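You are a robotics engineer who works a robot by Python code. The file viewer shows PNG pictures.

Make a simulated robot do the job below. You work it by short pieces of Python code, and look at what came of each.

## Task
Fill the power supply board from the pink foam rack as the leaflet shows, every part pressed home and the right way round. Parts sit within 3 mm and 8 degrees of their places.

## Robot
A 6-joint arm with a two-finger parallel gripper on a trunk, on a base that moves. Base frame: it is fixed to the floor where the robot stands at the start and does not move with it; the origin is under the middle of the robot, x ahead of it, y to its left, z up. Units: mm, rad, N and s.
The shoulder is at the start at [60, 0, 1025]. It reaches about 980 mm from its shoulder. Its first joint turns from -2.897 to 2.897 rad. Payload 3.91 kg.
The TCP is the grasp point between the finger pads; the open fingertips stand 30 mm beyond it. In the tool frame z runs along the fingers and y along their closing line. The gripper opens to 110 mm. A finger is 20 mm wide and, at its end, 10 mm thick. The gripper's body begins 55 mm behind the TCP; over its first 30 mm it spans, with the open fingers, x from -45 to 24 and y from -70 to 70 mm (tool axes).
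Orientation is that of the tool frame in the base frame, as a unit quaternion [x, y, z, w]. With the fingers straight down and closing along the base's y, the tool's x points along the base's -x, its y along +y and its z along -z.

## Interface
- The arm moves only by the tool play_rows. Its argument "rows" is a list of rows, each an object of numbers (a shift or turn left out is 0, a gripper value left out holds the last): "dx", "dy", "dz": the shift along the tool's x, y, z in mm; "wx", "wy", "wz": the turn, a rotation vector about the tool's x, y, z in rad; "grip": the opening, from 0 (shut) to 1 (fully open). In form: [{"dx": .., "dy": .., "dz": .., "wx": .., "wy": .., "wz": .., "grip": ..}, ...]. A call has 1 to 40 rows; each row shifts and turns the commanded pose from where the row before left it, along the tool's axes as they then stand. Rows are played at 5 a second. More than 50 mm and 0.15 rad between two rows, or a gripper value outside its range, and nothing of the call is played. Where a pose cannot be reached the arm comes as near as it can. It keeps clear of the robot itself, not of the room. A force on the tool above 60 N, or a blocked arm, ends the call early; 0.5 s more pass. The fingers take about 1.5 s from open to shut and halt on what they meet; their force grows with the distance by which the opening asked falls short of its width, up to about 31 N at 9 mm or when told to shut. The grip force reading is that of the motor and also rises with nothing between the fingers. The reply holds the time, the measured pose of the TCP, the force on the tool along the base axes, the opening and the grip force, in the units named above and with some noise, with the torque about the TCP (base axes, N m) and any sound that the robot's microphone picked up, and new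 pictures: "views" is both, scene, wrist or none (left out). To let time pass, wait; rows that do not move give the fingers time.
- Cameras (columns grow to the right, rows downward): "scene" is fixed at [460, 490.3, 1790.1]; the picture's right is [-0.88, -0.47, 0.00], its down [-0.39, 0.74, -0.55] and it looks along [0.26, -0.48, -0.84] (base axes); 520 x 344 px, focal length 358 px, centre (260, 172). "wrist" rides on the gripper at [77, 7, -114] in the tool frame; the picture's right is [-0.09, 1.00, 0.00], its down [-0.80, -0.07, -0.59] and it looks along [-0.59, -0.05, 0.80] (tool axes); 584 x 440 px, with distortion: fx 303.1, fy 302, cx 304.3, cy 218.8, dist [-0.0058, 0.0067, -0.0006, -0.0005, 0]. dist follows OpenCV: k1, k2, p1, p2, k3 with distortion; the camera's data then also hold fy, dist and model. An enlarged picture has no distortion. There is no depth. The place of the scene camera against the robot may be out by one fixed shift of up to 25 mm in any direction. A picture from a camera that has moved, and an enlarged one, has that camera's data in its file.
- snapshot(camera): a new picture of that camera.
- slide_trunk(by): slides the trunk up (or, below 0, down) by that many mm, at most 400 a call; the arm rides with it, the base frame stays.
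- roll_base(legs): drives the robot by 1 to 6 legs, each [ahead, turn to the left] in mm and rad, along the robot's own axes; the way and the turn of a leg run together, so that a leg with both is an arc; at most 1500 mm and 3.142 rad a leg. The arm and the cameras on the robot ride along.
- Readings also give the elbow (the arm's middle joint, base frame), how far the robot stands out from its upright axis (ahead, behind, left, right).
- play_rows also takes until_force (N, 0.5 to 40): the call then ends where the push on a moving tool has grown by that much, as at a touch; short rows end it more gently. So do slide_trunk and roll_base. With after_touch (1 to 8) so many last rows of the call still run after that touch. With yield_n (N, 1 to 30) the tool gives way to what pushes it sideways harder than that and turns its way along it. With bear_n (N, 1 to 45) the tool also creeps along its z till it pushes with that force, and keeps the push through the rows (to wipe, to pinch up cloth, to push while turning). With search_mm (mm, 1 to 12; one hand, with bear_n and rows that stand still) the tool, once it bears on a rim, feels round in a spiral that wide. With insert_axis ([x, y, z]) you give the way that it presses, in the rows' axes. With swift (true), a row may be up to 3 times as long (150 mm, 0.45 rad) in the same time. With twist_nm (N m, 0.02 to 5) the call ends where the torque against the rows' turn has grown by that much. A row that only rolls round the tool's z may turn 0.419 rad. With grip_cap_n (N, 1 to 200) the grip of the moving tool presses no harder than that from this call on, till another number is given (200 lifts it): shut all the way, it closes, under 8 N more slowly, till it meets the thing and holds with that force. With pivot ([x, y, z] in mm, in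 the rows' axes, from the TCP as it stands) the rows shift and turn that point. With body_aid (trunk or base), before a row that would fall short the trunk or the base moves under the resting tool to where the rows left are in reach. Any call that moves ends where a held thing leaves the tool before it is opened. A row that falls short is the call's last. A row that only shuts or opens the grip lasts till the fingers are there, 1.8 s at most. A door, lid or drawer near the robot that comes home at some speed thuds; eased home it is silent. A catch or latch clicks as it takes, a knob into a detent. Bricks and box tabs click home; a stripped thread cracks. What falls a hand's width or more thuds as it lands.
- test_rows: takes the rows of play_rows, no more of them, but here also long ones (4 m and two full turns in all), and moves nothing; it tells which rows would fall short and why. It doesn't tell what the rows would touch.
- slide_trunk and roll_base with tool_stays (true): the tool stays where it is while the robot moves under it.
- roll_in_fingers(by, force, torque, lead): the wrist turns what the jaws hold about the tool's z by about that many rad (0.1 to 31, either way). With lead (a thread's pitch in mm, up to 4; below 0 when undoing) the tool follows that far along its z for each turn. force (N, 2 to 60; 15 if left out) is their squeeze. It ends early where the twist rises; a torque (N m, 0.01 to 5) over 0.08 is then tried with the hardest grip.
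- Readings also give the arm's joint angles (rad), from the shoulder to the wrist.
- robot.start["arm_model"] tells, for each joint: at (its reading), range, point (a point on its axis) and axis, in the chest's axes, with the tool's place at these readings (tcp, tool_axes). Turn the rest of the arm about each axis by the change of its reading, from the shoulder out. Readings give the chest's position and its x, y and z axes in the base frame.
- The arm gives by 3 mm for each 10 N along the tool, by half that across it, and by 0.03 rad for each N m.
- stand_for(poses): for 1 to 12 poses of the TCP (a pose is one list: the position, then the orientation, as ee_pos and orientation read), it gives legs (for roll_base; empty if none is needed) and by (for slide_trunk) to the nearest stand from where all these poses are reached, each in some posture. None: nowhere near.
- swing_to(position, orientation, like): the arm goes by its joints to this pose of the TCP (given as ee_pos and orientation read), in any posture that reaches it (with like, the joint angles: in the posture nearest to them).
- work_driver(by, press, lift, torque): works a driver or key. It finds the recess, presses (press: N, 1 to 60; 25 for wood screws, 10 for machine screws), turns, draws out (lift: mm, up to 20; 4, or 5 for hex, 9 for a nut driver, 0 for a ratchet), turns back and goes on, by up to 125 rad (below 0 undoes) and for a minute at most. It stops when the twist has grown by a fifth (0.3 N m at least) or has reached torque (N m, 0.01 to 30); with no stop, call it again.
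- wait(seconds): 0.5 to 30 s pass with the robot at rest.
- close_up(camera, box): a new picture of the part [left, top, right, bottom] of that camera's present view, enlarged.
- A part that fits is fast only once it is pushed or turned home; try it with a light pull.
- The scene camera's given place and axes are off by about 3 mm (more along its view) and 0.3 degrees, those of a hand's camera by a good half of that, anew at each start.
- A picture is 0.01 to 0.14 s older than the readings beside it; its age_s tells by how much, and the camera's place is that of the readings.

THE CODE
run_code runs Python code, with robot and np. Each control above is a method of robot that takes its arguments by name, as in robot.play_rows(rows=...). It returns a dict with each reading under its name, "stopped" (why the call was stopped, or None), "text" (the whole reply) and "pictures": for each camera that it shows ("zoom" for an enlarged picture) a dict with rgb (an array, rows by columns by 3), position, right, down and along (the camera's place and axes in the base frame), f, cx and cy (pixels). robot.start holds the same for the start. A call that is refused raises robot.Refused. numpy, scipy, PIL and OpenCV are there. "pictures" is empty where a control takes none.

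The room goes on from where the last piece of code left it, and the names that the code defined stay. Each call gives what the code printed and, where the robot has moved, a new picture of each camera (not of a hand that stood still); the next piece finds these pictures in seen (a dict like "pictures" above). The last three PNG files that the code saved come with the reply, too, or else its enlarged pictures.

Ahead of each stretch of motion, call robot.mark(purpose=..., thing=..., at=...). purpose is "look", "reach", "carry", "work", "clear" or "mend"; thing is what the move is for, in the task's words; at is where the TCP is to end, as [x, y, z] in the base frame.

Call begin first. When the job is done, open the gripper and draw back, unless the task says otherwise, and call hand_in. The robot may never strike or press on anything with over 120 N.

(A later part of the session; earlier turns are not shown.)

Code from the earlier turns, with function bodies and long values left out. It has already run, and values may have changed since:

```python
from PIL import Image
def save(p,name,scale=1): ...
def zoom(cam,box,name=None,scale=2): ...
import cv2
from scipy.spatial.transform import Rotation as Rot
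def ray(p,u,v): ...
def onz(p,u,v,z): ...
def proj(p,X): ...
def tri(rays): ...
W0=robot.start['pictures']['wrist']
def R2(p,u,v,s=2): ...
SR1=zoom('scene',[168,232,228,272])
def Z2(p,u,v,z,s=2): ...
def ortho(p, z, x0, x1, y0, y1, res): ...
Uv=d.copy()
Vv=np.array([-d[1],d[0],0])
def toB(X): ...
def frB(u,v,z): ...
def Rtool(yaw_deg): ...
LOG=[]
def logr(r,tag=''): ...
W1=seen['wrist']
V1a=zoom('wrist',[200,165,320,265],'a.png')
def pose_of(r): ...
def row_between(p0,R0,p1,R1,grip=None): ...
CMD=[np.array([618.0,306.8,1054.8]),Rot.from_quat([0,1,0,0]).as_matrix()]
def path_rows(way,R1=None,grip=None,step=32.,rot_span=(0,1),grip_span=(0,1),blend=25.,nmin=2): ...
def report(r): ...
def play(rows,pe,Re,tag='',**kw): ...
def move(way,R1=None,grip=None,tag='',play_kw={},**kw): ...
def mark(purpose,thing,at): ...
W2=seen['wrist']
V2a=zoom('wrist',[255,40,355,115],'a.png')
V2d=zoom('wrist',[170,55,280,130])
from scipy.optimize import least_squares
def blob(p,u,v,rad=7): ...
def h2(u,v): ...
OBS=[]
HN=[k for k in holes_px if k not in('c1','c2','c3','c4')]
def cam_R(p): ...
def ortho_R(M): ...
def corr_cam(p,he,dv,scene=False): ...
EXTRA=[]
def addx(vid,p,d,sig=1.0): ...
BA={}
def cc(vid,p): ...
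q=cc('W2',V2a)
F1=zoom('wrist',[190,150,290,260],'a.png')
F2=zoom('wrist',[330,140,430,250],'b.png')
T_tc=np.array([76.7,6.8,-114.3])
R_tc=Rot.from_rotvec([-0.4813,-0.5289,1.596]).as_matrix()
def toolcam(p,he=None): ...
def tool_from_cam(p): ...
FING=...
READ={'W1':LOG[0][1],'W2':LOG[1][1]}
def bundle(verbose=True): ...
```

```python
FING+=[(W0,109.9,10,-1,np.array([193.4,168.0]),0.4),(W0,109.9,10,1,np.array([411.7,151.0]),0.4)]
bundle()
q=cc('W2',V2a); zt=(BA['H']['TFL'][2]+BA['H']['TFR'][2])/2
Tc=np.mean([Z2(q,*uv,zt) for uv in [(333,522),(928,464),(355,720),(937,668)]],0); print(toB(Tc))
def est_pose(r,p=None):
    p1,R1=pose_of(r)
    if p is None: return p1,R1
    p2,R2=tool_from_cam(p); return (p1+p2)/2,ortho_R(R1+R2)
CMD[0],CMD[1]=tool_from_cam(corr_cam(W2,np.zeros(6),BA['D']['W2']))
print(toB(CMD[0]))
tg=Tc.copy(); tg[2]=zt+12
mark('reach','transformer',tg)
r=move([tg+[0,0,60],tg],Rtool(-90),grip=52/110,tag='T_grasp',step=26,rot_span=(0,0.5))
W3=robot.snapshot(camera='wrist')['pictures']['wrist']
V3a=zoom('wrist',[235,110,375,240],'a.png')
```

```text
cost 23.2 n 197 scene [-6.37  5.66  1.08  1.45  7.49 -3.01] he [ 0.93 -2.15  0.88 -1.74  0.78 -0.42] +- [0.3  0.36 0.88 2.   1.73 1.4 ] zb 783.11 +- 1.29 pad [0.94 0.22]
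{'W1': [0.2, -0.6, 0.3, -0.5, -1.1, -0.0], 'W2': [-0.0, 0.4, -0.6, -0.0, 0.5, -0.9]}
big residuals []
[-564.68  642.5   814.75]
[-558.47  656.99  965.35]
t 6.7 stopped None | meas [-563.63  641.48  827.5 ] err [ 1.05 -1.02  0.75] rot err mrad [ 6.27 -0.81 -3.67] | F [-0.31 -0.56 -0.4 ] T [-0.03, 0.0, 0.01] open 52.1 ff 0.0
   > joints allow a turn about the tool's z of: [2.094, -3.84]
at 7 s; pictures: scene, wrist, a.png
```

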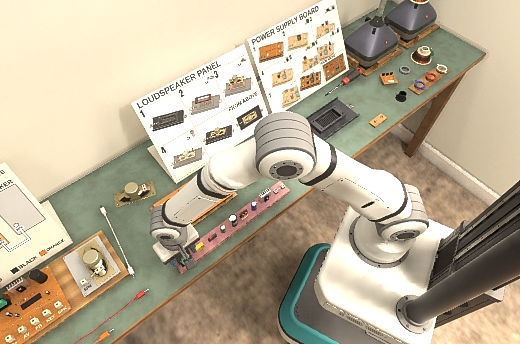

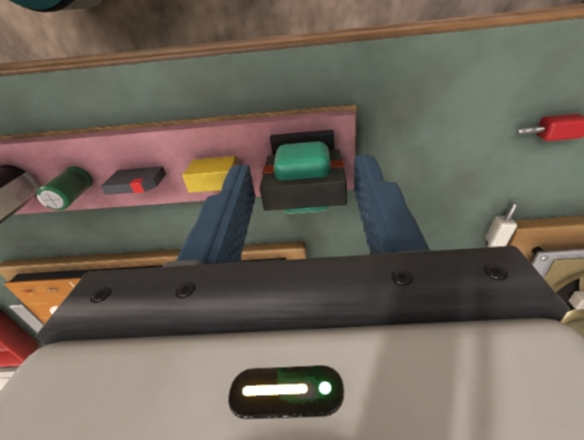

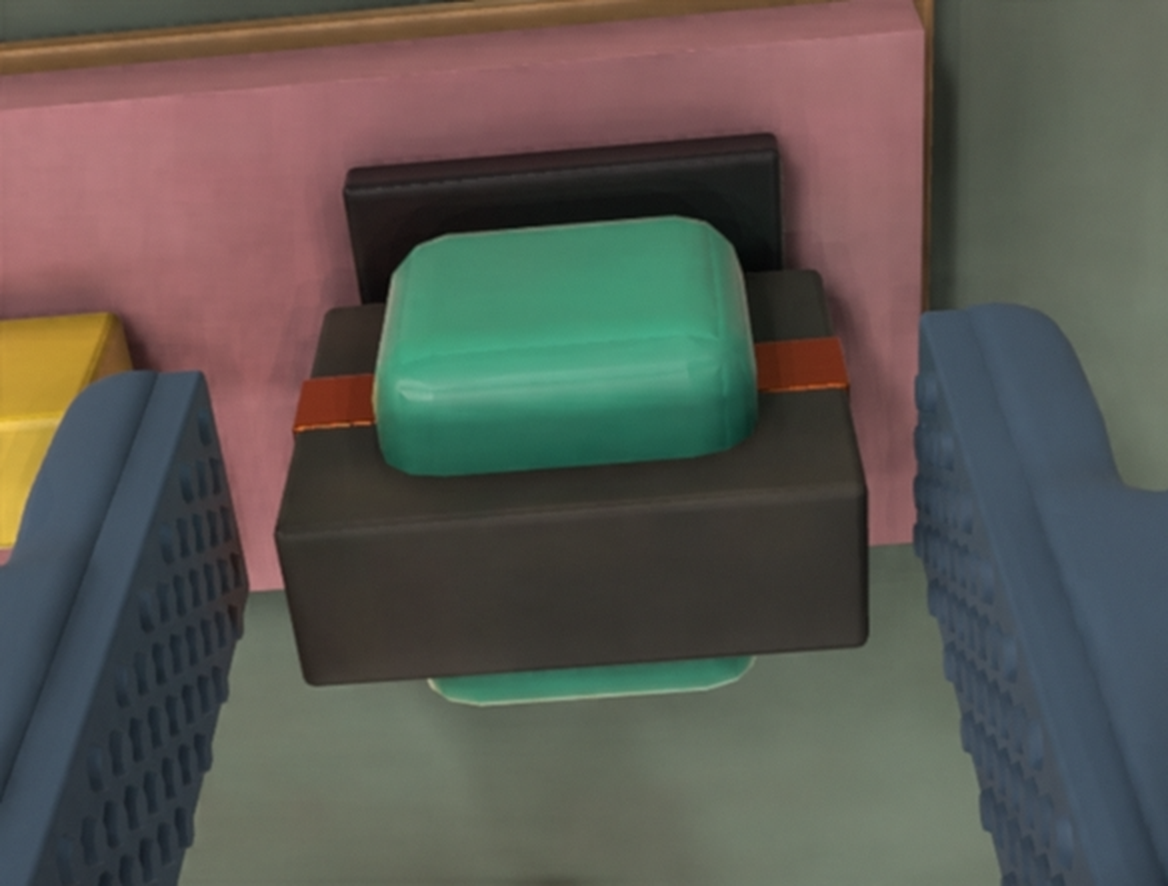

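```python
READ['W3']=r
addx('W3',V3a,dict(TFR=(305,687),TFL=(869,645),TNR=(275,535),TNL=(867,486),RK=(924,30),TBR=(345,169),TBL=(776,132)),1.2)
addx('W2',V2a,dict(TNR=(332,522),TNL=(929,464)))
FING+=[(V3a,52.1,10,-1,np.array(h2(205,371)),0.7),(V3a,52.1,-10,-1,np.array(h2(249,590)),1.5),(V3a,52.1,10,1,np.array(h2(921,312)),0.7)]
V3b=zoom('wrist',[20,140,180,230],'b.png')
bundle()
def vpose(vid,p): return tool_from_cam(corr_cam(p,np.zeros(6),BA['D'][vid]))
pt,Rt=vpose('W3',W3); print(toB(pt),toB(Rot.from_matrix(Rt@Rtool(-90).T).as_rotvec())*1000)
for k in('TFR','TFL','TNR','TNL','TBR','TBL'): print(k,toB(BA['H'][k]),Rt.T@(BA['H'][k]-pt))
```

```text
cost 30.4 n 233 scene [-5.41  6.16  1.75  0.7   8.79 -3.59] he [ 1.05 -2.08  0.41 -1.63 -0.25 -0.31] +- [0.26 0.3  0.86 1.62 1.54 1.26] zb 783.82 +- 1.09 pad [1.07 0.16]
{'W1': [0.2, -0.6, 0.3, -0.5, -1.0, -0.2], 'W2': [-0.2, 0.1, -0.7, -0.6, 0.8, -1.0], 'W3': [0.4, 0.7, 0.2, -0.1, -0.4, 0.2]}
big residuals [('W3', 'TBR', [0.4, 1.2]), ('F', (52.1, -10, -1), [1.3, -0.9])]
[-563.6   641.38  827.25] [ 6.54  0.37 -3.04]
TFR [-543.4   648.6   815.88] [ -7.21 -20.18  11.4 ]
TFL [-584.96  648.89  815.39] [-7.37 21.38 11.92]
TNR [-543.54  635.28  816.27] [  6.11 -20.08  10.93]
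TNL [-584.81  635.32  815.9 ] [ 6.2  21.19 11.32]
TBR [-546.45  625.24  775.73] [ 16.42 -17.22  51.41]
TBL [-581.99  625.29  775.43] [16.48 18.33 51.72]
at 7 s; pictures: b.png
```

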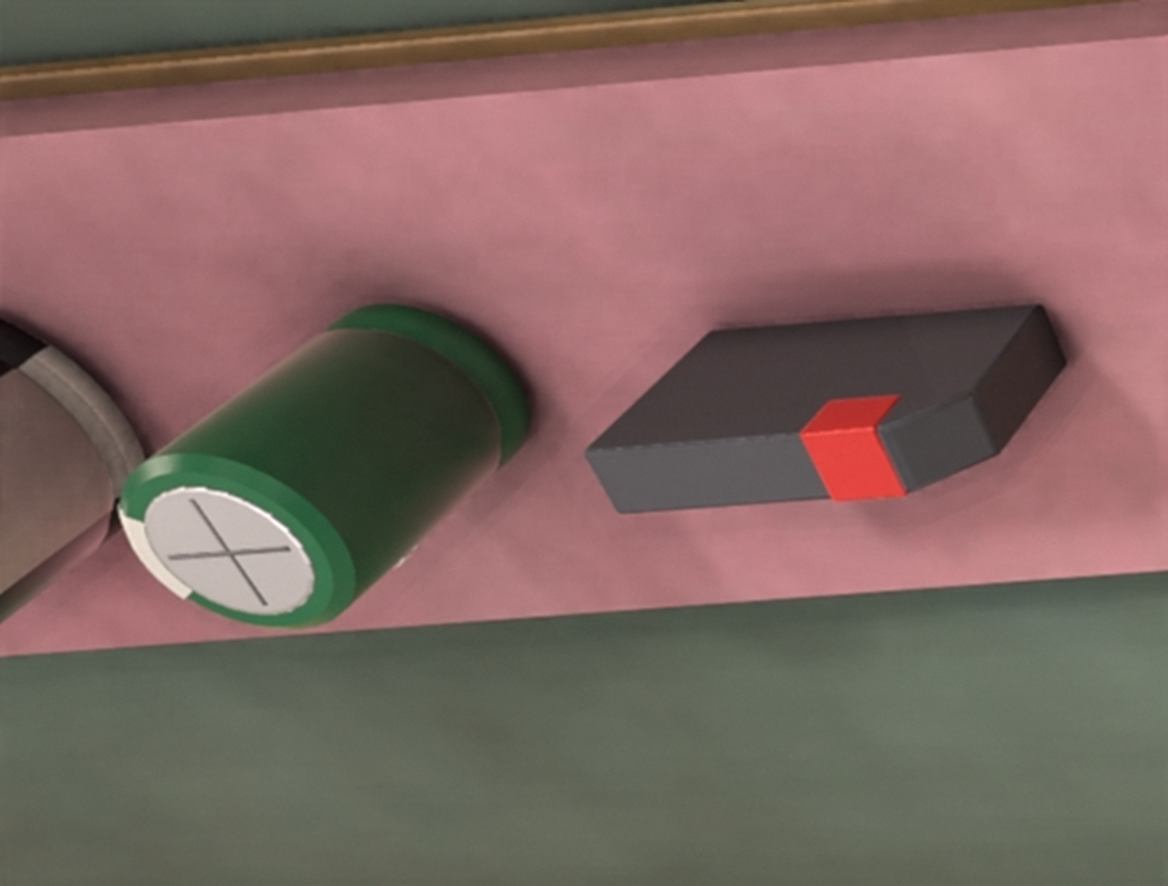

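```python
CMD[0],CMD[1]=pt,Rt
def shut(shift=(0,0,0),g=0.0,tag='',**kw):
    p1=CMD[0]+CMD[1]@np.array(shift,float)
    rows=[]
    if np.linalg.norm(shift)>0.25: rows.append(row_between(CMD[0],CMD[1],p1,CMD[1]))
    else: p1=CMD[0]
    rows.append(dict(grip=float(g)))
    return play(rows,p1,CMD[1],tag,**kw)
r=shut((0,0.55,0),tag='T_shut')
V4a=zoom('wrist',[235,110,375,240],'a.png')
mark('carry','transformer',frB(-404,765,836))
r=move([CMD[0]+[0,0,40]],tag='T_lift',step=14)
V5a=zoom('wrist',[235,110,375,240],'b.png')
V5s=zoom('scene',[155,225,225,280],'c.png')
```

```text
t 8.0 stopped None | meas [-563.78  641.85  827.4 ] err [0.37 0.47 0.15] rot err mrad [ 0.12 -3.15  1.32] | F [-0.43  0.26  0.6 ] T [-0.04, 0.0, -0.03] open 41.4 ff 31.4
   > joints allow a turn about the tool's z of: [2.094, -3.84]
t 9.2 stopped None | meas [-563.91  641.9   866.7 ] err [ 0.24  0.52 -0.55] rot err mrad [-0.65  0.77  3.29] | F [ 0.3 -0.2 -0.7] T [0.01, -0.01, 0.03] open 41.4 ff 30.5
   > joints allow a turn about the tool's z of: [2.094, -3.84]
at 9 s; pictures: scene, wrist, a.png, b.png, c.png
```

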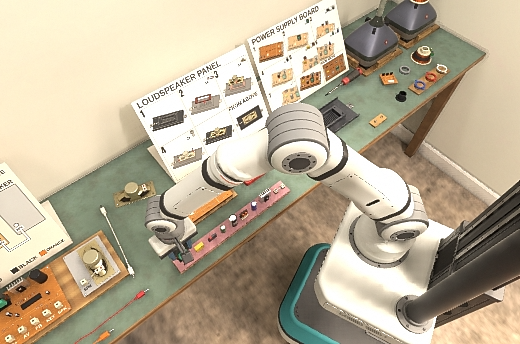

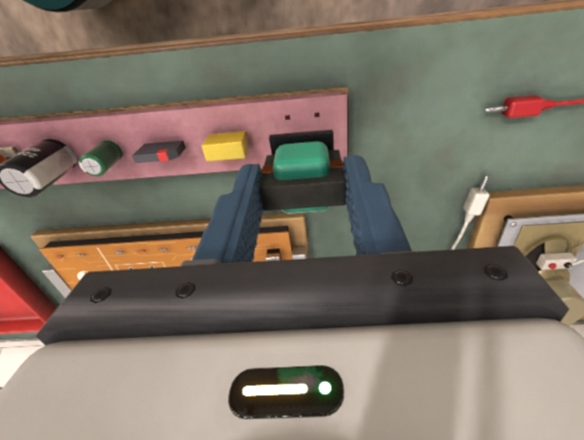

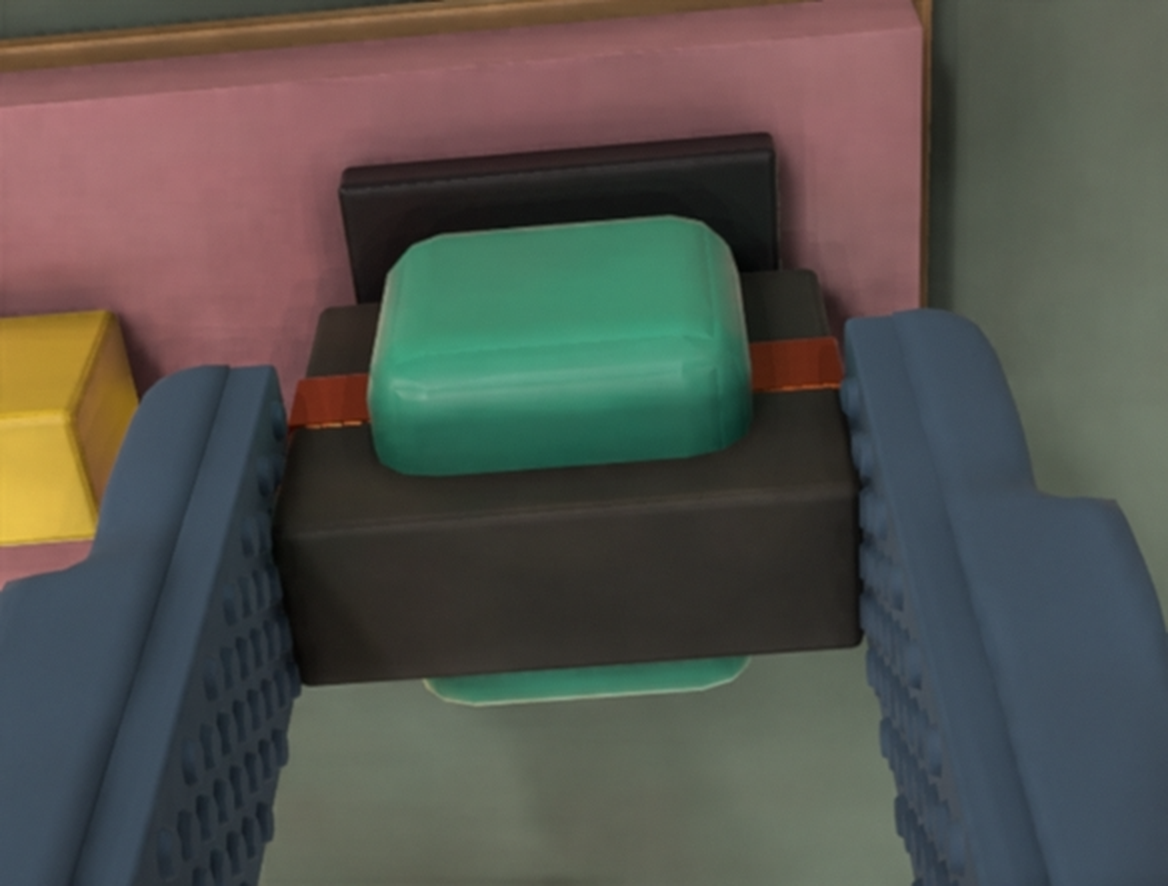

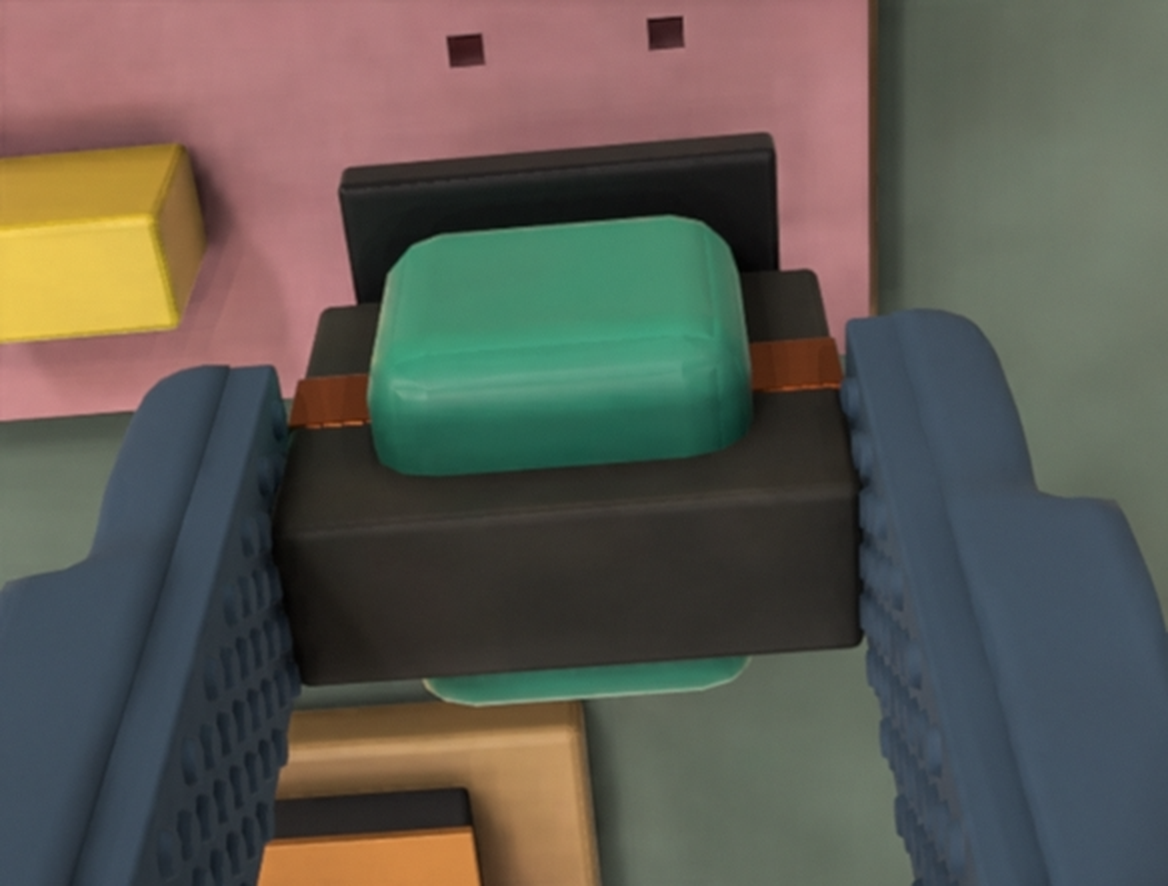

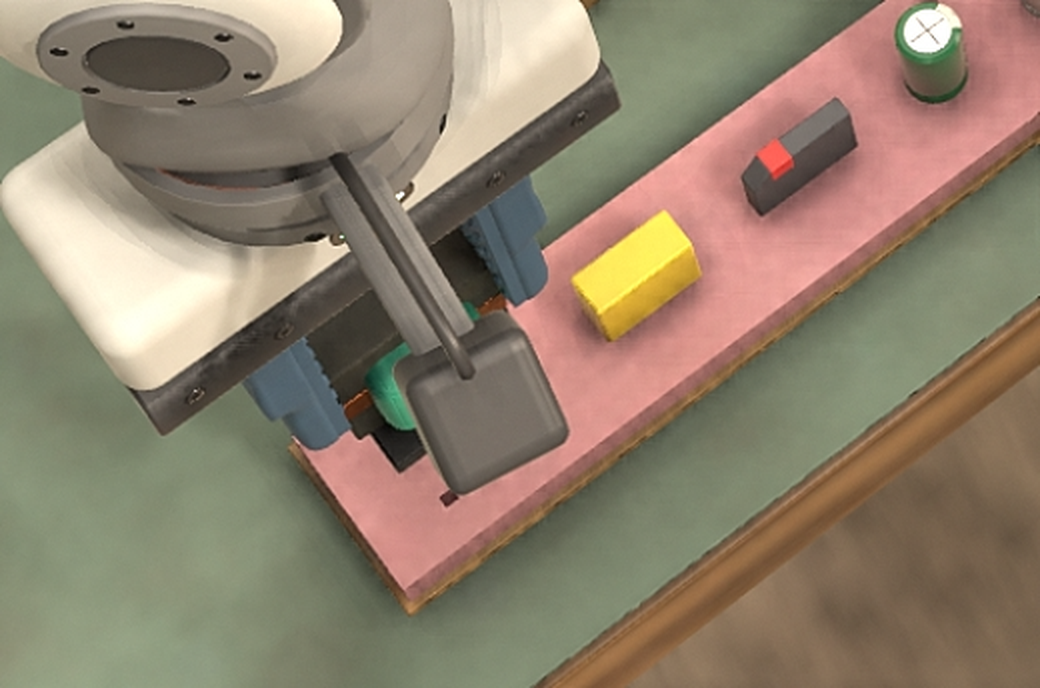

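```python
RB=np.c_[Uv,Vv,[0,0,1.]]
def fit_inhand(model,obs,p0,R0,sp=(1,1,0.3),sr=(8,8,30),verbose=True):
    """model: name->part-frame point; obs: list (picture,name,uv at 2x); p0,R0 prior part pose in the tool frame"""
    def res(x):
        R=Rot.from_rotvec(x[3:]/1000).as_matrix()@R0; p=p0+x[:3]
        return np.concatenate([(proj(toolcam(pic,BA['he']),p+R@model[n])[0]-np.array(h2(*uv)))/0.6 for pic,n,uv in obs]+[x[:3]/np.array(sp),x[3:]/np.array(sr)])
    s=least_squares(res,np.zeros(6))
    if verbose: print('in-hand change',s.x,'res',np.round(s.fun[:-6]*0.6,1))
    return p0+s.x[:3],Rot.from_rotvec(s.x[3:]/1000).as_matrix()@R0
def T_inhand():
    H=BA['H']; c=np.mean([H[k] for k in('TFR','TFL','TNR','TNL')],0); c[2]=(H['TBR'][2]+H['TBL'][2])/2
    d=H['TFR']-H['TFL']+H['TNR']-H['TNL']+H['TBR']-H['TBL']; d[2]=0; d/=np.linalg.norm(d)
    Rp=np.c_[d,np.cross([0,0,1],d),[0,0,1]]
    model={k:Rp.T@(H[k]-c) for k in('TFR','TFL','TNR','TNL','TBR','TBL')}
    pt,Rt=vpose('W3',W3)
    return fit_inhand(model,[(V5a,'TFR',(301,686)),(V5a,'TFL',(863,644)),(V5a,'TBR',(341,169)),(V5a,'TBL',(772,131))],Rt.T@(c-pt),Rt.T@Rp)
IH=T_inhand(); print(IH)
def board_R():
    H=BA['H']; d=(H['b2']-H['ch1'])*0
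    for a,b in [('y1','y2'),('t1','t2'),('t4','t3'),('ch1','ch2'),('ch4','ch3'),('h1','h2'),('r1','r2')]: d=d+H[b]-H[a]
    d+=3*np.cross(H['ch1']+H['ch2']-H['y1']-H['y2']+H['h1']+H['h2']-H['t3']-H['t4']+H['b1']+H['b2']-H['g1']-H['g2'],[0,0,1])
    d[2]=0; d/=np.linalg.norm(d); return np.c_[d,np.cross([0,0,1],d),[0,0,1]]
def seat(names,flip=False):
    c=np.mean([BA['H'][k] for k in names],0); R=board_R()
    return c,(R@np.diag([-1,-1,1.]) if flip else R)
def tool_for(seatpose,ih,lift=0):
    c,Rs=seatpose; Rt=Rs@ih[1].T; return c+np.array([0,0,lift])-Rt@ih[0],Rt
print('board yaw mrad',Rot.from_matrix(RB.T@board_R()).as_rotvec()*1000)
ST=('t1','t2','t3','t4')
pg,Rg=tool_for(seat(ST),IH,18); print(toB(pg),toB(Rot.from_matrix(Rg@Rtool(-90).T).as_rotvec())*1000)
CMD[0],CMD[1]=est_pose(r,V5a)
mark('carry','transformer',pg-[0,0,18])
r=move([CMD[0]*0.75+pg*0.25+[0,0,12],pg+[0,0,22],pg],Rg,tag='T_hover',step=30)
V6a=zoom('wrist',[235,100,375,205],'a.png')
V6b=zoom('wrist',[130,100,260,220],'b.png')
V6c=zoom('wrist',[350,100,480,220],'c.png')
```

```text
in-hand change [ 0.16 -0.4   0.18  0.13  5.97  1.14] res [-0.4 -0.1  0.4 -0.  -0.   0.2  0.1 -0. ]
(array([-0.15,  0.16, 51.85]), array([[ 0.  , -1.  , -0.01],
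       [-1.  , -0.  ,  0.  ],
       [-0.  ,  0.01, -1.  ]]))
board yaw mrad [ 0.    0.   -2.79]
[-403.87  764.03  853.67] [12.51  0.49 -1.5 ]
t 11.4 stopped None | meas [-403.86  764.32  852.5 ] err [ 0.    0.29 -1.17] rot err mrad [-3.51 -4.85  1.73] | F [-0.08  1.26 -0.7 ] T [-0.02, 0.0, -0.01] open 41.4 ff 30.8
   > joints allow a turn about the tool's z of: [2.443, -3.491]
at 11 s; pictures: scene, wrist, a.png, b.png, c.png
```

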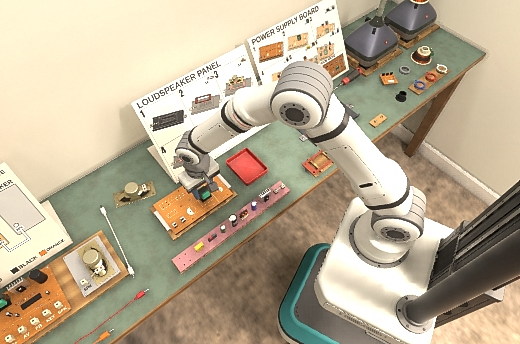

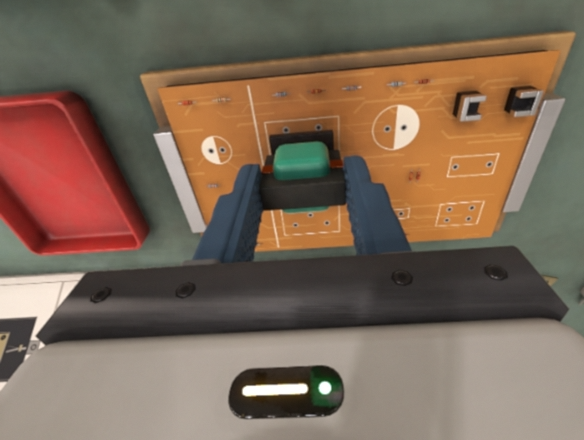

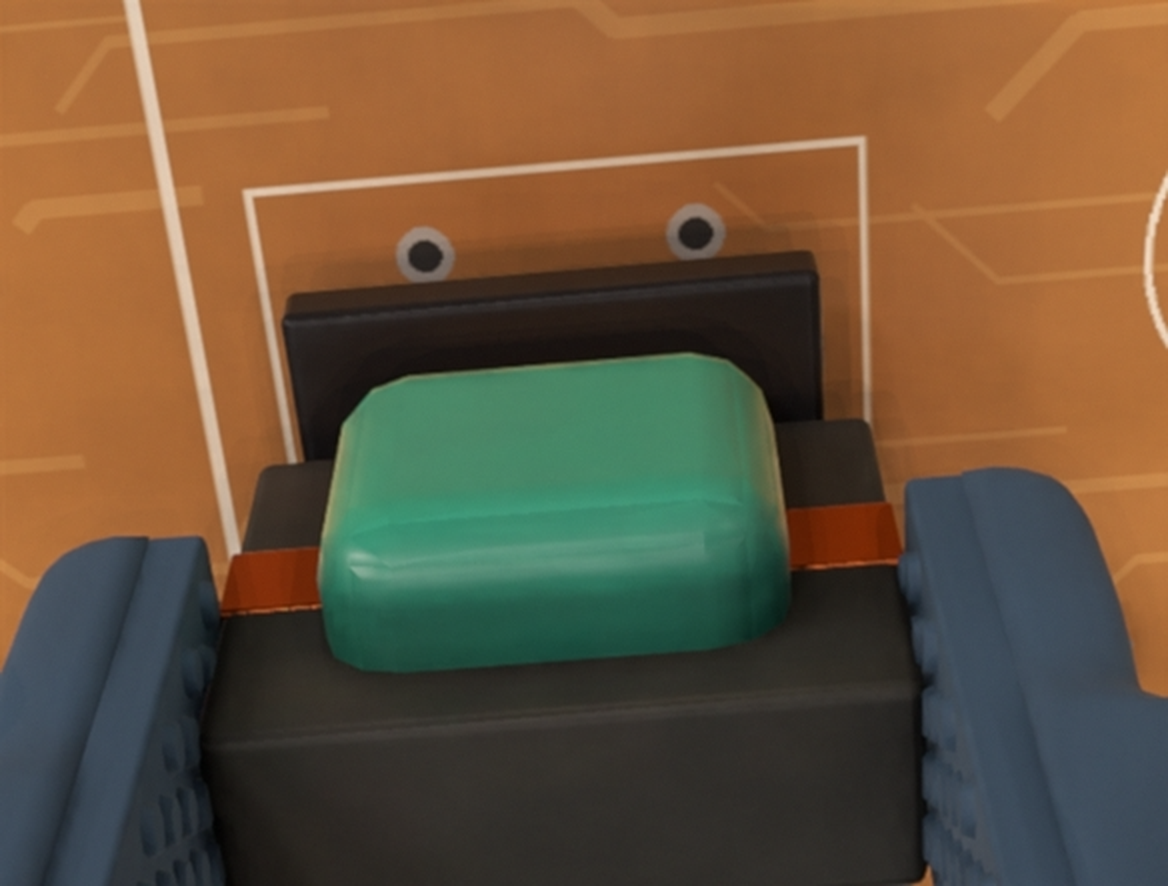

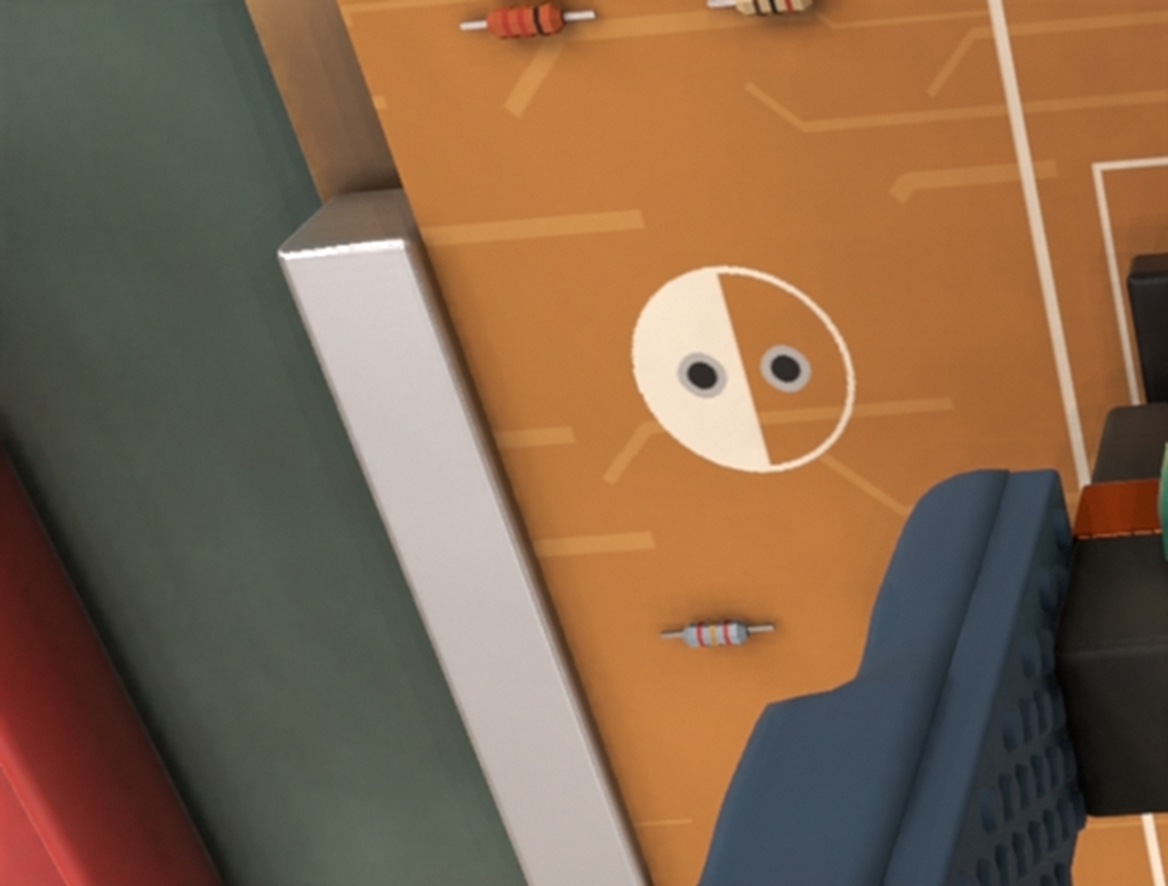

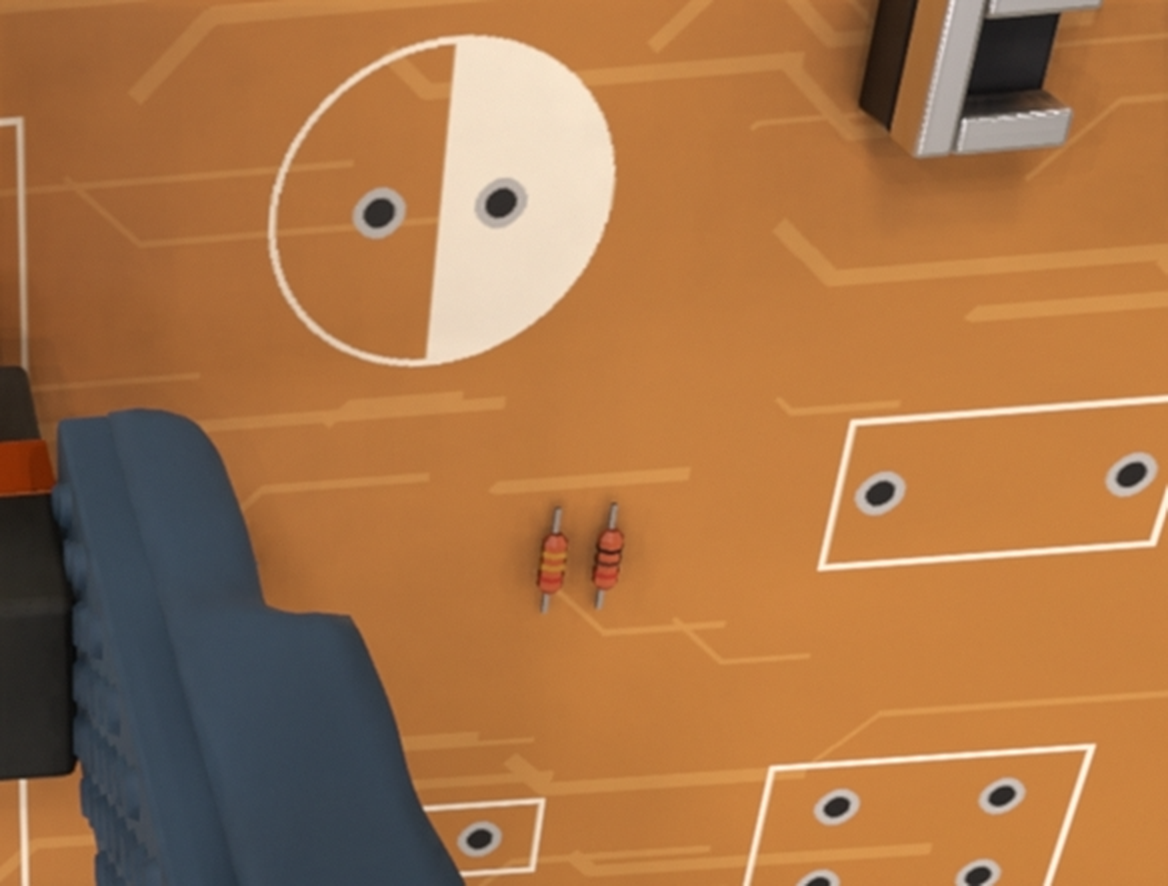

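```python
def find_hole(q,X,search=2.0):
    """look for a dark dot in a grey ring near X on the board plane; gives the pixel or None"""
    res=0.1; n=int((search+2.6)/res); g=np.arange(-n,n+1)*res
    A,B=np.meshgrid(g,g); P=X+A[...,None]*Uv+B[...,None]*Vv
    uv=proj(q,P.reshape(-1,3)).astype('float32'); Hh,Ww=q['rgb'].shape[:2]
    c=proj(q,X)[0]
    if not(8<c[0]<Ww-8 and 8<c[1]<Hh-8): return None
    im=cv2.remap(np.asarray(q['rgb']).astype('float32'),uv[:,0].reshape(A.shape),uv[:,1].reshape(A.shape),cv2.INTER_LINEAR,borderMode=cv2.BORDER_REPLICATE).mean(2)
    m=19; t=np.arange(-m,m+1)*res; rr=np.hypot(*np.meshgrid(t,t))
    T=np.clip((rr-1.1)/0.3,0,1).astype('float32'); mask=(rr<1.85).astype('float32')
    S=cv2.matchTemplate(im,T,cv2.TM_CCOEFF_NORMED,mask=mask); S=np.nan_to_num(S,posinf=0,neginf=0)
    j=np.unravel_index(S.argmax(),S.shape)
    if S[j]<0.93 or min(j)==0 or max(j)==S.shape[0]-1: return None
    w=im[j[0]:j[0]+2*m+1,j[1]:j[1]+2*m+1]
    if w[(rr>1.5)&(rr<1.85)].min()-w[rr<0.8].mean()<35: return None
    sub=lambda a,b,c:0.5*(a-c)/(a-2*b+c)
    dv=(j[0]+sub(S[j[0]-1,j[1]],S[j],S[j[0]+1,j[1]])+m-n)*res; du=(j[1]+sub(S[j[0],j[1]-1],S[j],S[j[0],j[1]+1])+m-n)*res
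    return proj(q,X+du*Uv+dv*Vv)[0]
def board_view(vid,r,skip=(),verbose=True):
    W=robot.snapshot(camera='wrist')['pictures']['wrist']; q=cc(vid,W); READ[vid]=r
    todo={k:proj(q,BA['H'][k])[0] for k in HN if k not in skip}
    todo={k:c for k,c in todo.items() if 10<c[0]<574 and 10<c[1]<275 and (BA['H'][k]-q['position'])@q['along']>50}
    found=[]
    while todo:
        k0=min(todo,key=lambda k:todo[k][0]); c=todo[k0]
        grp=[k for k in todo if todo[k][0]-c[0]<90 and abs(todo[k][1]-c[1])<34]
        cs=np.array([todo[k] for k in grp]); m=(cs.min(0)+cs.max(0))/2
        l=float(np.clip(m[0]-60,0,464)); t=float(np.clip(m[1]-45,0,350))
        p=zoom('wrist',[l,t,l+120,t+90]); qq=cc(vid,p)
        for k in grp:
            del todo[k]; uv=find_hole(qq,BA['H'][k],2.5)
            if uv is not None: OBS.append((vid,p,k,uv)); found.append(k)
    if verbose: print(vid,'holes',found)
    return W
W6=board_view('W6',r)
bundle()
def T_inhand():
    H=BA['H']; c=np.mean([H[k] for k in('TFR','TFL','TNR','TNL')],0); c[2]=(H['TBR'][2]+H['TBL'][2])/2
    d=H['TFR']-H['TFL']+H['TNR']-H['TNL']+H['TBR']-H['TBL']; d[2]=0; d/=np.linalg.norm(d)
    Rp=np.c_[d,np.cross([0,0,1],d),[0,0,1]]
    model={k:Rp.T@(H[k]-c) for k in('TFR','TFL','TNR','TNL','TBR','TBL')}
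    print({k:np.round(v,2).tolist() for k,v in model.items()})
    pt,Rt=vpose('W3',W3)
    return fit_inhand(model,[(V5a,'TFR',(301,686)),(V5a,'TFL',(863,644)),(V5a,'TBR',(341,169)),(V5a,'TBL',(772,131))],Rt.T@(c-pt),Rt.T@Rp,sr=(3,1.5,20))
IH=T_inhand(); print(IH[0])
def where(vid,W,ih,sp):
    pt,Rt=vpose(vid,W); pp=pt+Rt@ih[0]; Rp=Rt@ih[1]
    print('part vs seat',toB(pp-sp[0]),'rot mrad',toB(Rot.from_matrix(Rp@sp[1].T).as_rotvec())*1000,'| tool',toB(pt),'vs cmd',toB(pt-CMD[0]),toB(Rot.from_matrix(Rt@CMD[1].T).as_rotvec())*1000)
    return pt,Rt
pt,Rt=where('W6',W6,IH,seat(ST))
Image.fromarray(np.asarray(W6['rgb'])).save('a.png')
```

```text
W6 holes ['t3', 'g1', 'g2', 'h2', 'h3', 't4', 'C1', 'C2', 'r1', 'h1', 'ch1', 'ch2', 'ch3', 'ch4', 'y1', 'y2']
cost 34.0 n 277 scene [-5.25  5.65  2.86  1.24  9.43 -3.  ] he [ 1.02 -1.96  0.4  -0.88 -0.08 -0.34] +- [0.19 0.26 0.85 1.34 1.11 1.12] zb 783.2 +- 0.87 pad [1.08 0.16]
{'W1': [0.2, -0.6, 0.3, -0.5, -1.0, -0.4], 'W2': [-0.1, 0.0, -0.8, -0.5, 0.8, -0.5], 'W3': [0.4, 0.7, 0.1, -0.1, -0.3, 0.2], 'W6': [0.1, 0.1, 0.1, -1.6, -0.6, 0.8]}
big residuals [('W3', 'TBR', [0.5, 1.2]), ('F', (52.1, -10, -1), [1.2, -0.9])]
{'TFR': [20.79, 6.65, 40.41], 'TFL': [-20.83, 6.81, 39.94], 'TNR': [20.68, -6.69, 40.83], 'TNL': [-20.64, -6.78, 40.49], 'TBR': [17.8, -16.75, 0.14], 'TBL': [-17.8, -16.82, -0.14]}
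in-hand change [ 0.15 -0.39 -0.01  0.15  0.9   1.12] res [-0.7 -0.3  0.5 -0.4  0.1  0.5  0.1  0.3]
[-0.31  0.15 52.02]
part vs seat [ 0.14 -0.4  17.56] rot mrad [ 0.09 -3.22  0.13] | tool [-403.78  764.09  852.77] vs cmd [ 0.09  0.06 -0.9 ] [-5.05 -3.21  0.16]
at 11 s; pictures: a.png
```

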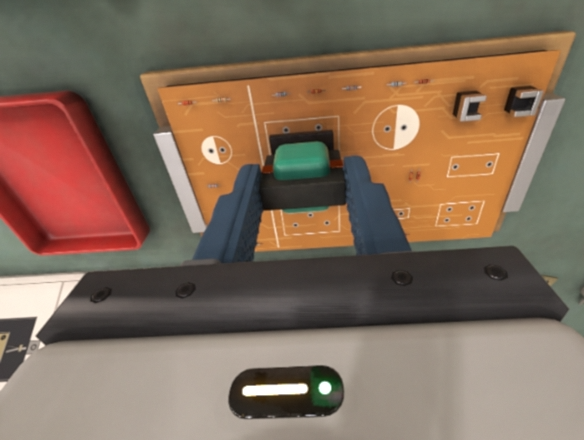

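```python
def descend(pt,Rt,sp,ih,first=9.5,end=-1.0,slow=1.5,uf=5,tag=''):
    CMD[0],CMD[1]=pt,Rt
    h0=(pt+Rt@ih[0]-sp[0])[2]
    hs=list(np.linspace(h0,first,max(2,int(np.ceil((h0-first)/4.5)))+1)[1:])+list(np.linspace(first,end,int(np.ceil((first-end)/slow))+1)[1:])
    rows=[];pp,Rp=pt,Rt
    for h in hs:
        pn,Rn=tool_for(sp,ih,h); rows.append(row_between(pp,Rp,pn,Rn)); pp,Rp=pn,Rn
    r=play(rows,pp,Rp,tag,until_force=uf)
    p,R=pose_of(r); print('part over seat by reading',toB(p+R@ih[0]-sp[0]))
    return r
mark('carry','transformer',tool_for(seat(ST),IH,0)[0])
r=descend(pt,Rt,seat(ST),IH,tag='T_down')
V7a=zoom('wrist',[235,100,375,205],'a.png')
W7=board_view('W7',r); bundle(); IH=T_inhand()
pt,Rt=where('W7',W7,IH,seat(ST))
```

```text
t 13.3 stopped stopped in row 7: the force on the tool changed by as much as was asked; the commanded pose now lies on the row's line, as far along as the tool got | meas [-404.36  764.22  841.2 ] err [-0.61 -0.28  6.99] rot err mrad [ 5.18 -2.13 -0.25] | F [ 0.82 -0.42 -1.8 ] T [-0.04, 0.02, 0.0] open 41.4 ff 31.3
   > joints allow a turn about the tool's z of: [2.443, -3.491]
   > stopped in row 7: the force on the tool changed by as much as was asked; the commanded pose now lies on the row's line, as far along as the tool got
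part over seat by reading [-0.5  -0.01  5.99]
W7 holes ['g1', 'g2', 'h2', 'h3', 'C1', 'C2', 'r1', 'h1', 'ch1', 'ch2', 'ch3', 'ch4', 'y1', 'y2']
cost 38.0 n 317 scene [-5.42  5.33  2.51  1.45  9.25 -2.61] he [ 0.97 -1.91  0.43 -0.58  0.25 -0.34] +- [0.18 0.25 0.85 1.29 1.04 1.08] zb 783.21 +- 0.84 pad [1.07 0.16]
{'W1': [0.2, -0.6, 0.3, -0.5, -1.1, -0.2], 'W2': [-0.1, 0.1, -0.8, -0.4, 0.7, -0.3], 'W3': [0.4, 0.8, 0.1, -0.0, -0.3, 0.3], 'W6': [0.0, 0.4, -0.0, -2.1, -1.1, 1.0], 'W7': [0.4, -0.7, -0.3, -0.2, -0.1, -0.4]}
big residuals [('W3', 'TBR', [0.5, 1.2]), ('F', (52.1, -10, -1), [1.2, -0.9])]
{'TFR': [20.78, 6.65, 40.37], 'TFL': [-20.83, 6.81, 39.92], 'TNR': [20.67, -6.68, 40.79], 'TNL': [-20.63, -6.78, 40.48], 'TBR': [17.78, -16.76, 0.13], 'TBL': [-17.81, -16.82, -0.13]}
in-hand change [ 0.14 -0.4  -0.    0.12  0.9   1.19] res [-0.7 -0.3  0.6 -0.4  0.1  0.5  0.1  0.3]
part vs seat [-0.03 -0.42  6.47] rot mrad [ 3.27 -2.06 -0.69] | tool [-404.1   763.87  841.64] vs cmd [-0.35 -0.63  7.43] [ 3.25 -2.05 -0.61]
at 13 s; pictures: scene, wrist, a.png
```

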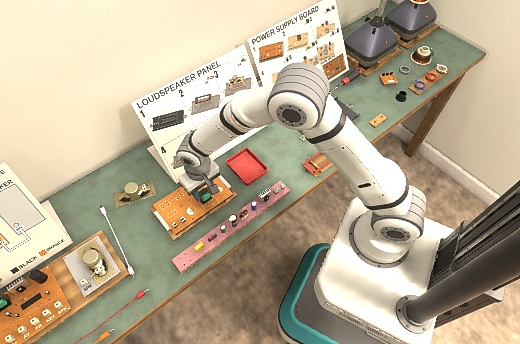

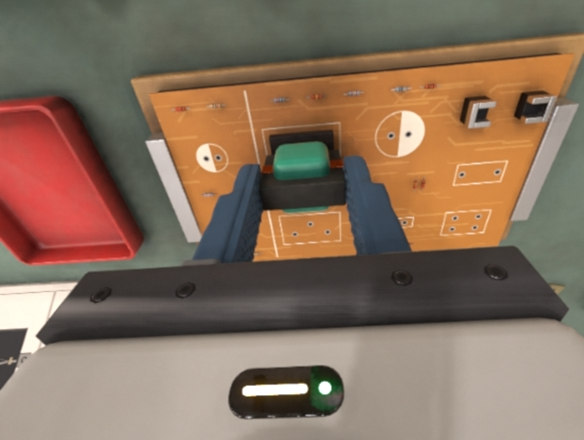

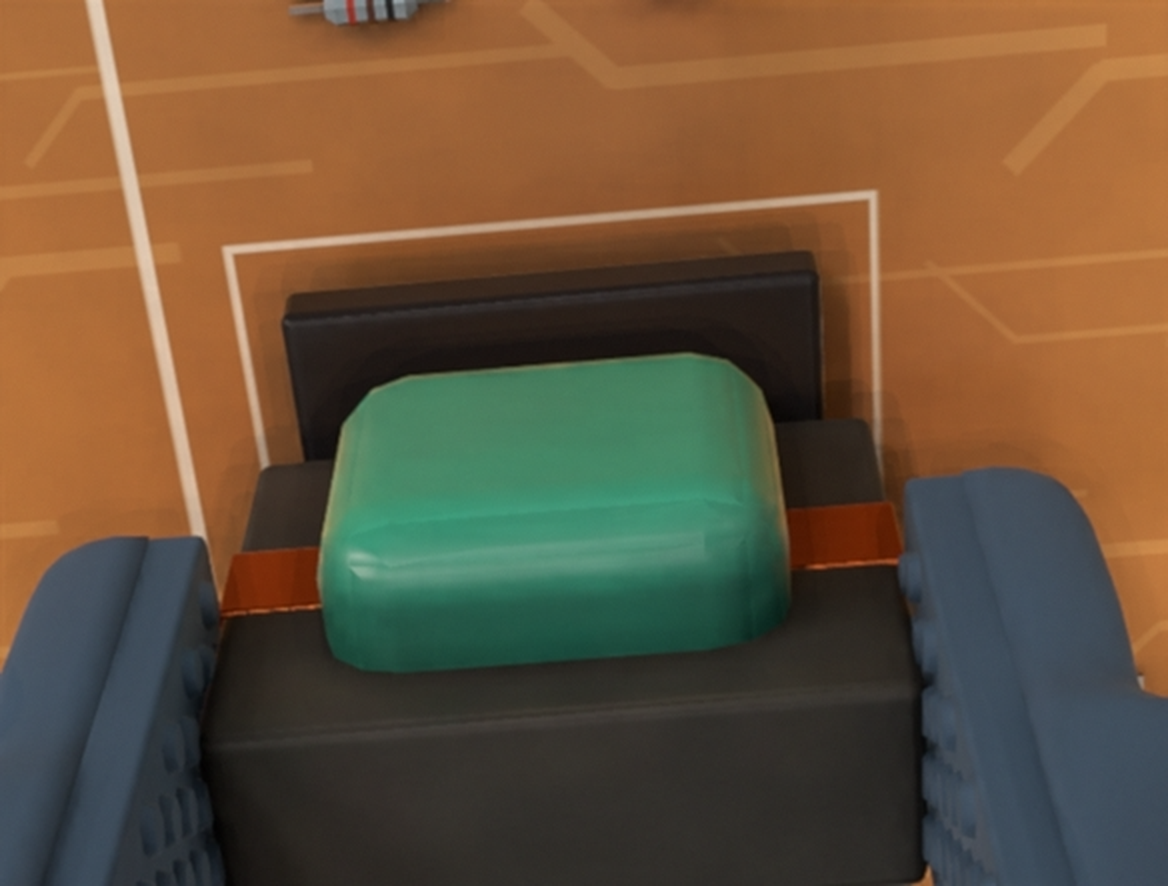

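```python
CMD[0],CMD[1]=pt,Rt
mark('work','transformer',tool_for(seat(ST),IH,0)[0])
d=Rt.T@(0.35*Vv)
rows=[dict(dx=float(d[0]),dy=float(d[1]))]+[dict(dz=0.0)]*5
r=play(rows,pt+0.35*Vv,Rt,'T_press',bear_n=14)
W8=board_view('W8',r); bundle(False); IH=T_inhand()
pt,Rt=where('W8',W8,IH,seat(ST))
V8a=zoom('wrist',[235,100,375,205],'a.png')
```

```text
t 14.6 stopped None | meas [-405.28  764.61  836.3 ] err [-1.17  0.39 -5.34] rot err mrad [ 1.93 -0.08  0.37] | F [ 1.   -2.18 13.3 ] T [-0.05, 0.26, 0.01] open 41.4 ff 30.5
   > mean force: [-1.77, -0.24, 8.09]
   > joints allow a turn about the tool's z of: [2.443, -3.491]
   > heard: snap
W8 holes ['g1', 'g2', 'h2', 'h3', 'C2', 'r1', 'h1', 'C1', 'ch1', 'ch2', 'ch3', 'ch4', 'y1', 'y2']
{'TFR': [20.78, 6.65, 40.36], 'TFL': [-20.82, 6.81, 39.92], 'TNR': [20.67, -6.68, 40.77], 'TNL': [-20.63, -6.78, 40.48], 'TBR': [17.76, -16.76, 0.12], 'TBL': [-17.82, -16.82, -0.12]}
in-hand change [ 0.14 -0.4  -0.    0.17  0.9   1.22] res [-0.7 -0.3  0.5 -0.4  0.1  0.5  0.1  0.3]
part vs seat [-0.01 -0.36  1.43] rot mrad [ 2.68 -2.68 -0.63] | tool [-404.39  763.97  836.58] vs cmd [-0.29 -0.25 -5.07] [-0.59 -0.5   0.04]
at 15 s; pictures: scene, wrist, a.png
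```

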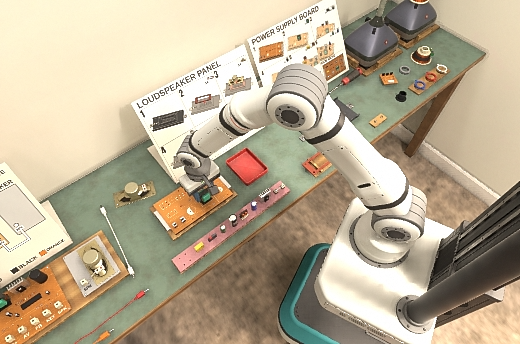

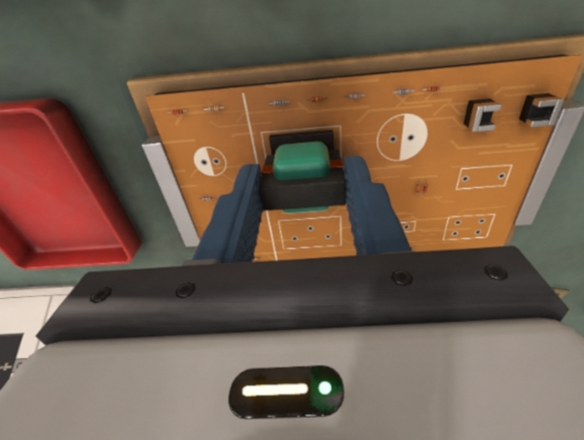

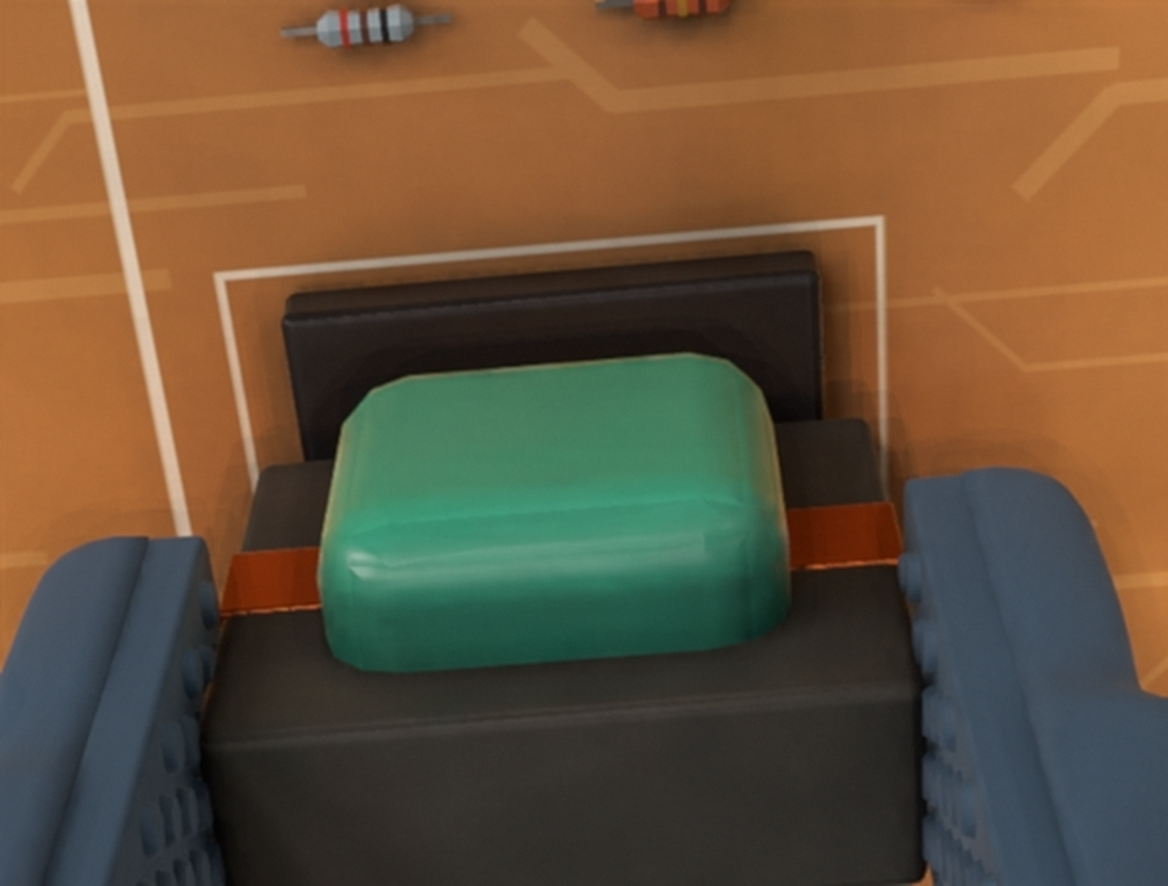

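```python
CMD[0],CMD[1]=pt,Rt
r=play([dict(dz=0.0)]*4,pt,Rt,'T_press2',bear_n=24)
W9=board_view('W9',r); bundle(False); IH=T_inhand()
pt,Rt=where('W9',W9,IH,seat(ST))
V9a=zoom('wrist',[235,100,375,205],'a.png')
```

```text
t 15.6 stopped None | meas [-405.31  764.7   836.3 ] err [-0.92  0.73 -0.28] rot err mrad [0.56 0.03 0.32] | F [ 0.88 -1.91 22.1 ] T [-0.06, 0.34, 0.02] open 41.4 ff 30.0
   > mean force: [-2.52, -0.83, 19.78]
   > joints allow a turn about the tool's z of: [2.443, -3.491]
W9 holes ['g1', 'g2', 'h2', 'h3', 'C2', 'r1', 'h1', 'C1', 'ch1', 'ch2', 'ch3', 'ch4', 'y1', 'y2']
{'TFR': [20.78, 6.65, 40.35], 'TFL': [-20.82, 6.81, 39.91], 'TNR': [20.67, -6.68, 40.76], 'TNL': [-20.62, -6.78, 40.48], 'TBR': [17.75, -16.76, 0.12], 'TBL': [-17.83, -16.82, -0.12]}
in-hand change [ 0.14 -0.4  -0.    0.21  0.9   1.23] res [-0.7 -0.3  0.5 -0.4  0.1  0.5  0.1  0.3]
part vs seat [ 0.   -0.31  1.35] rot mrad [ 1.47 -2.53 -0.46] | tool [-404.56  764.09  836.49] vs cmd [-0.17  0.12 -0.08] [-1.21  0.22  0.16]
at 16 s; pictures: scene, wrist, a.png
```

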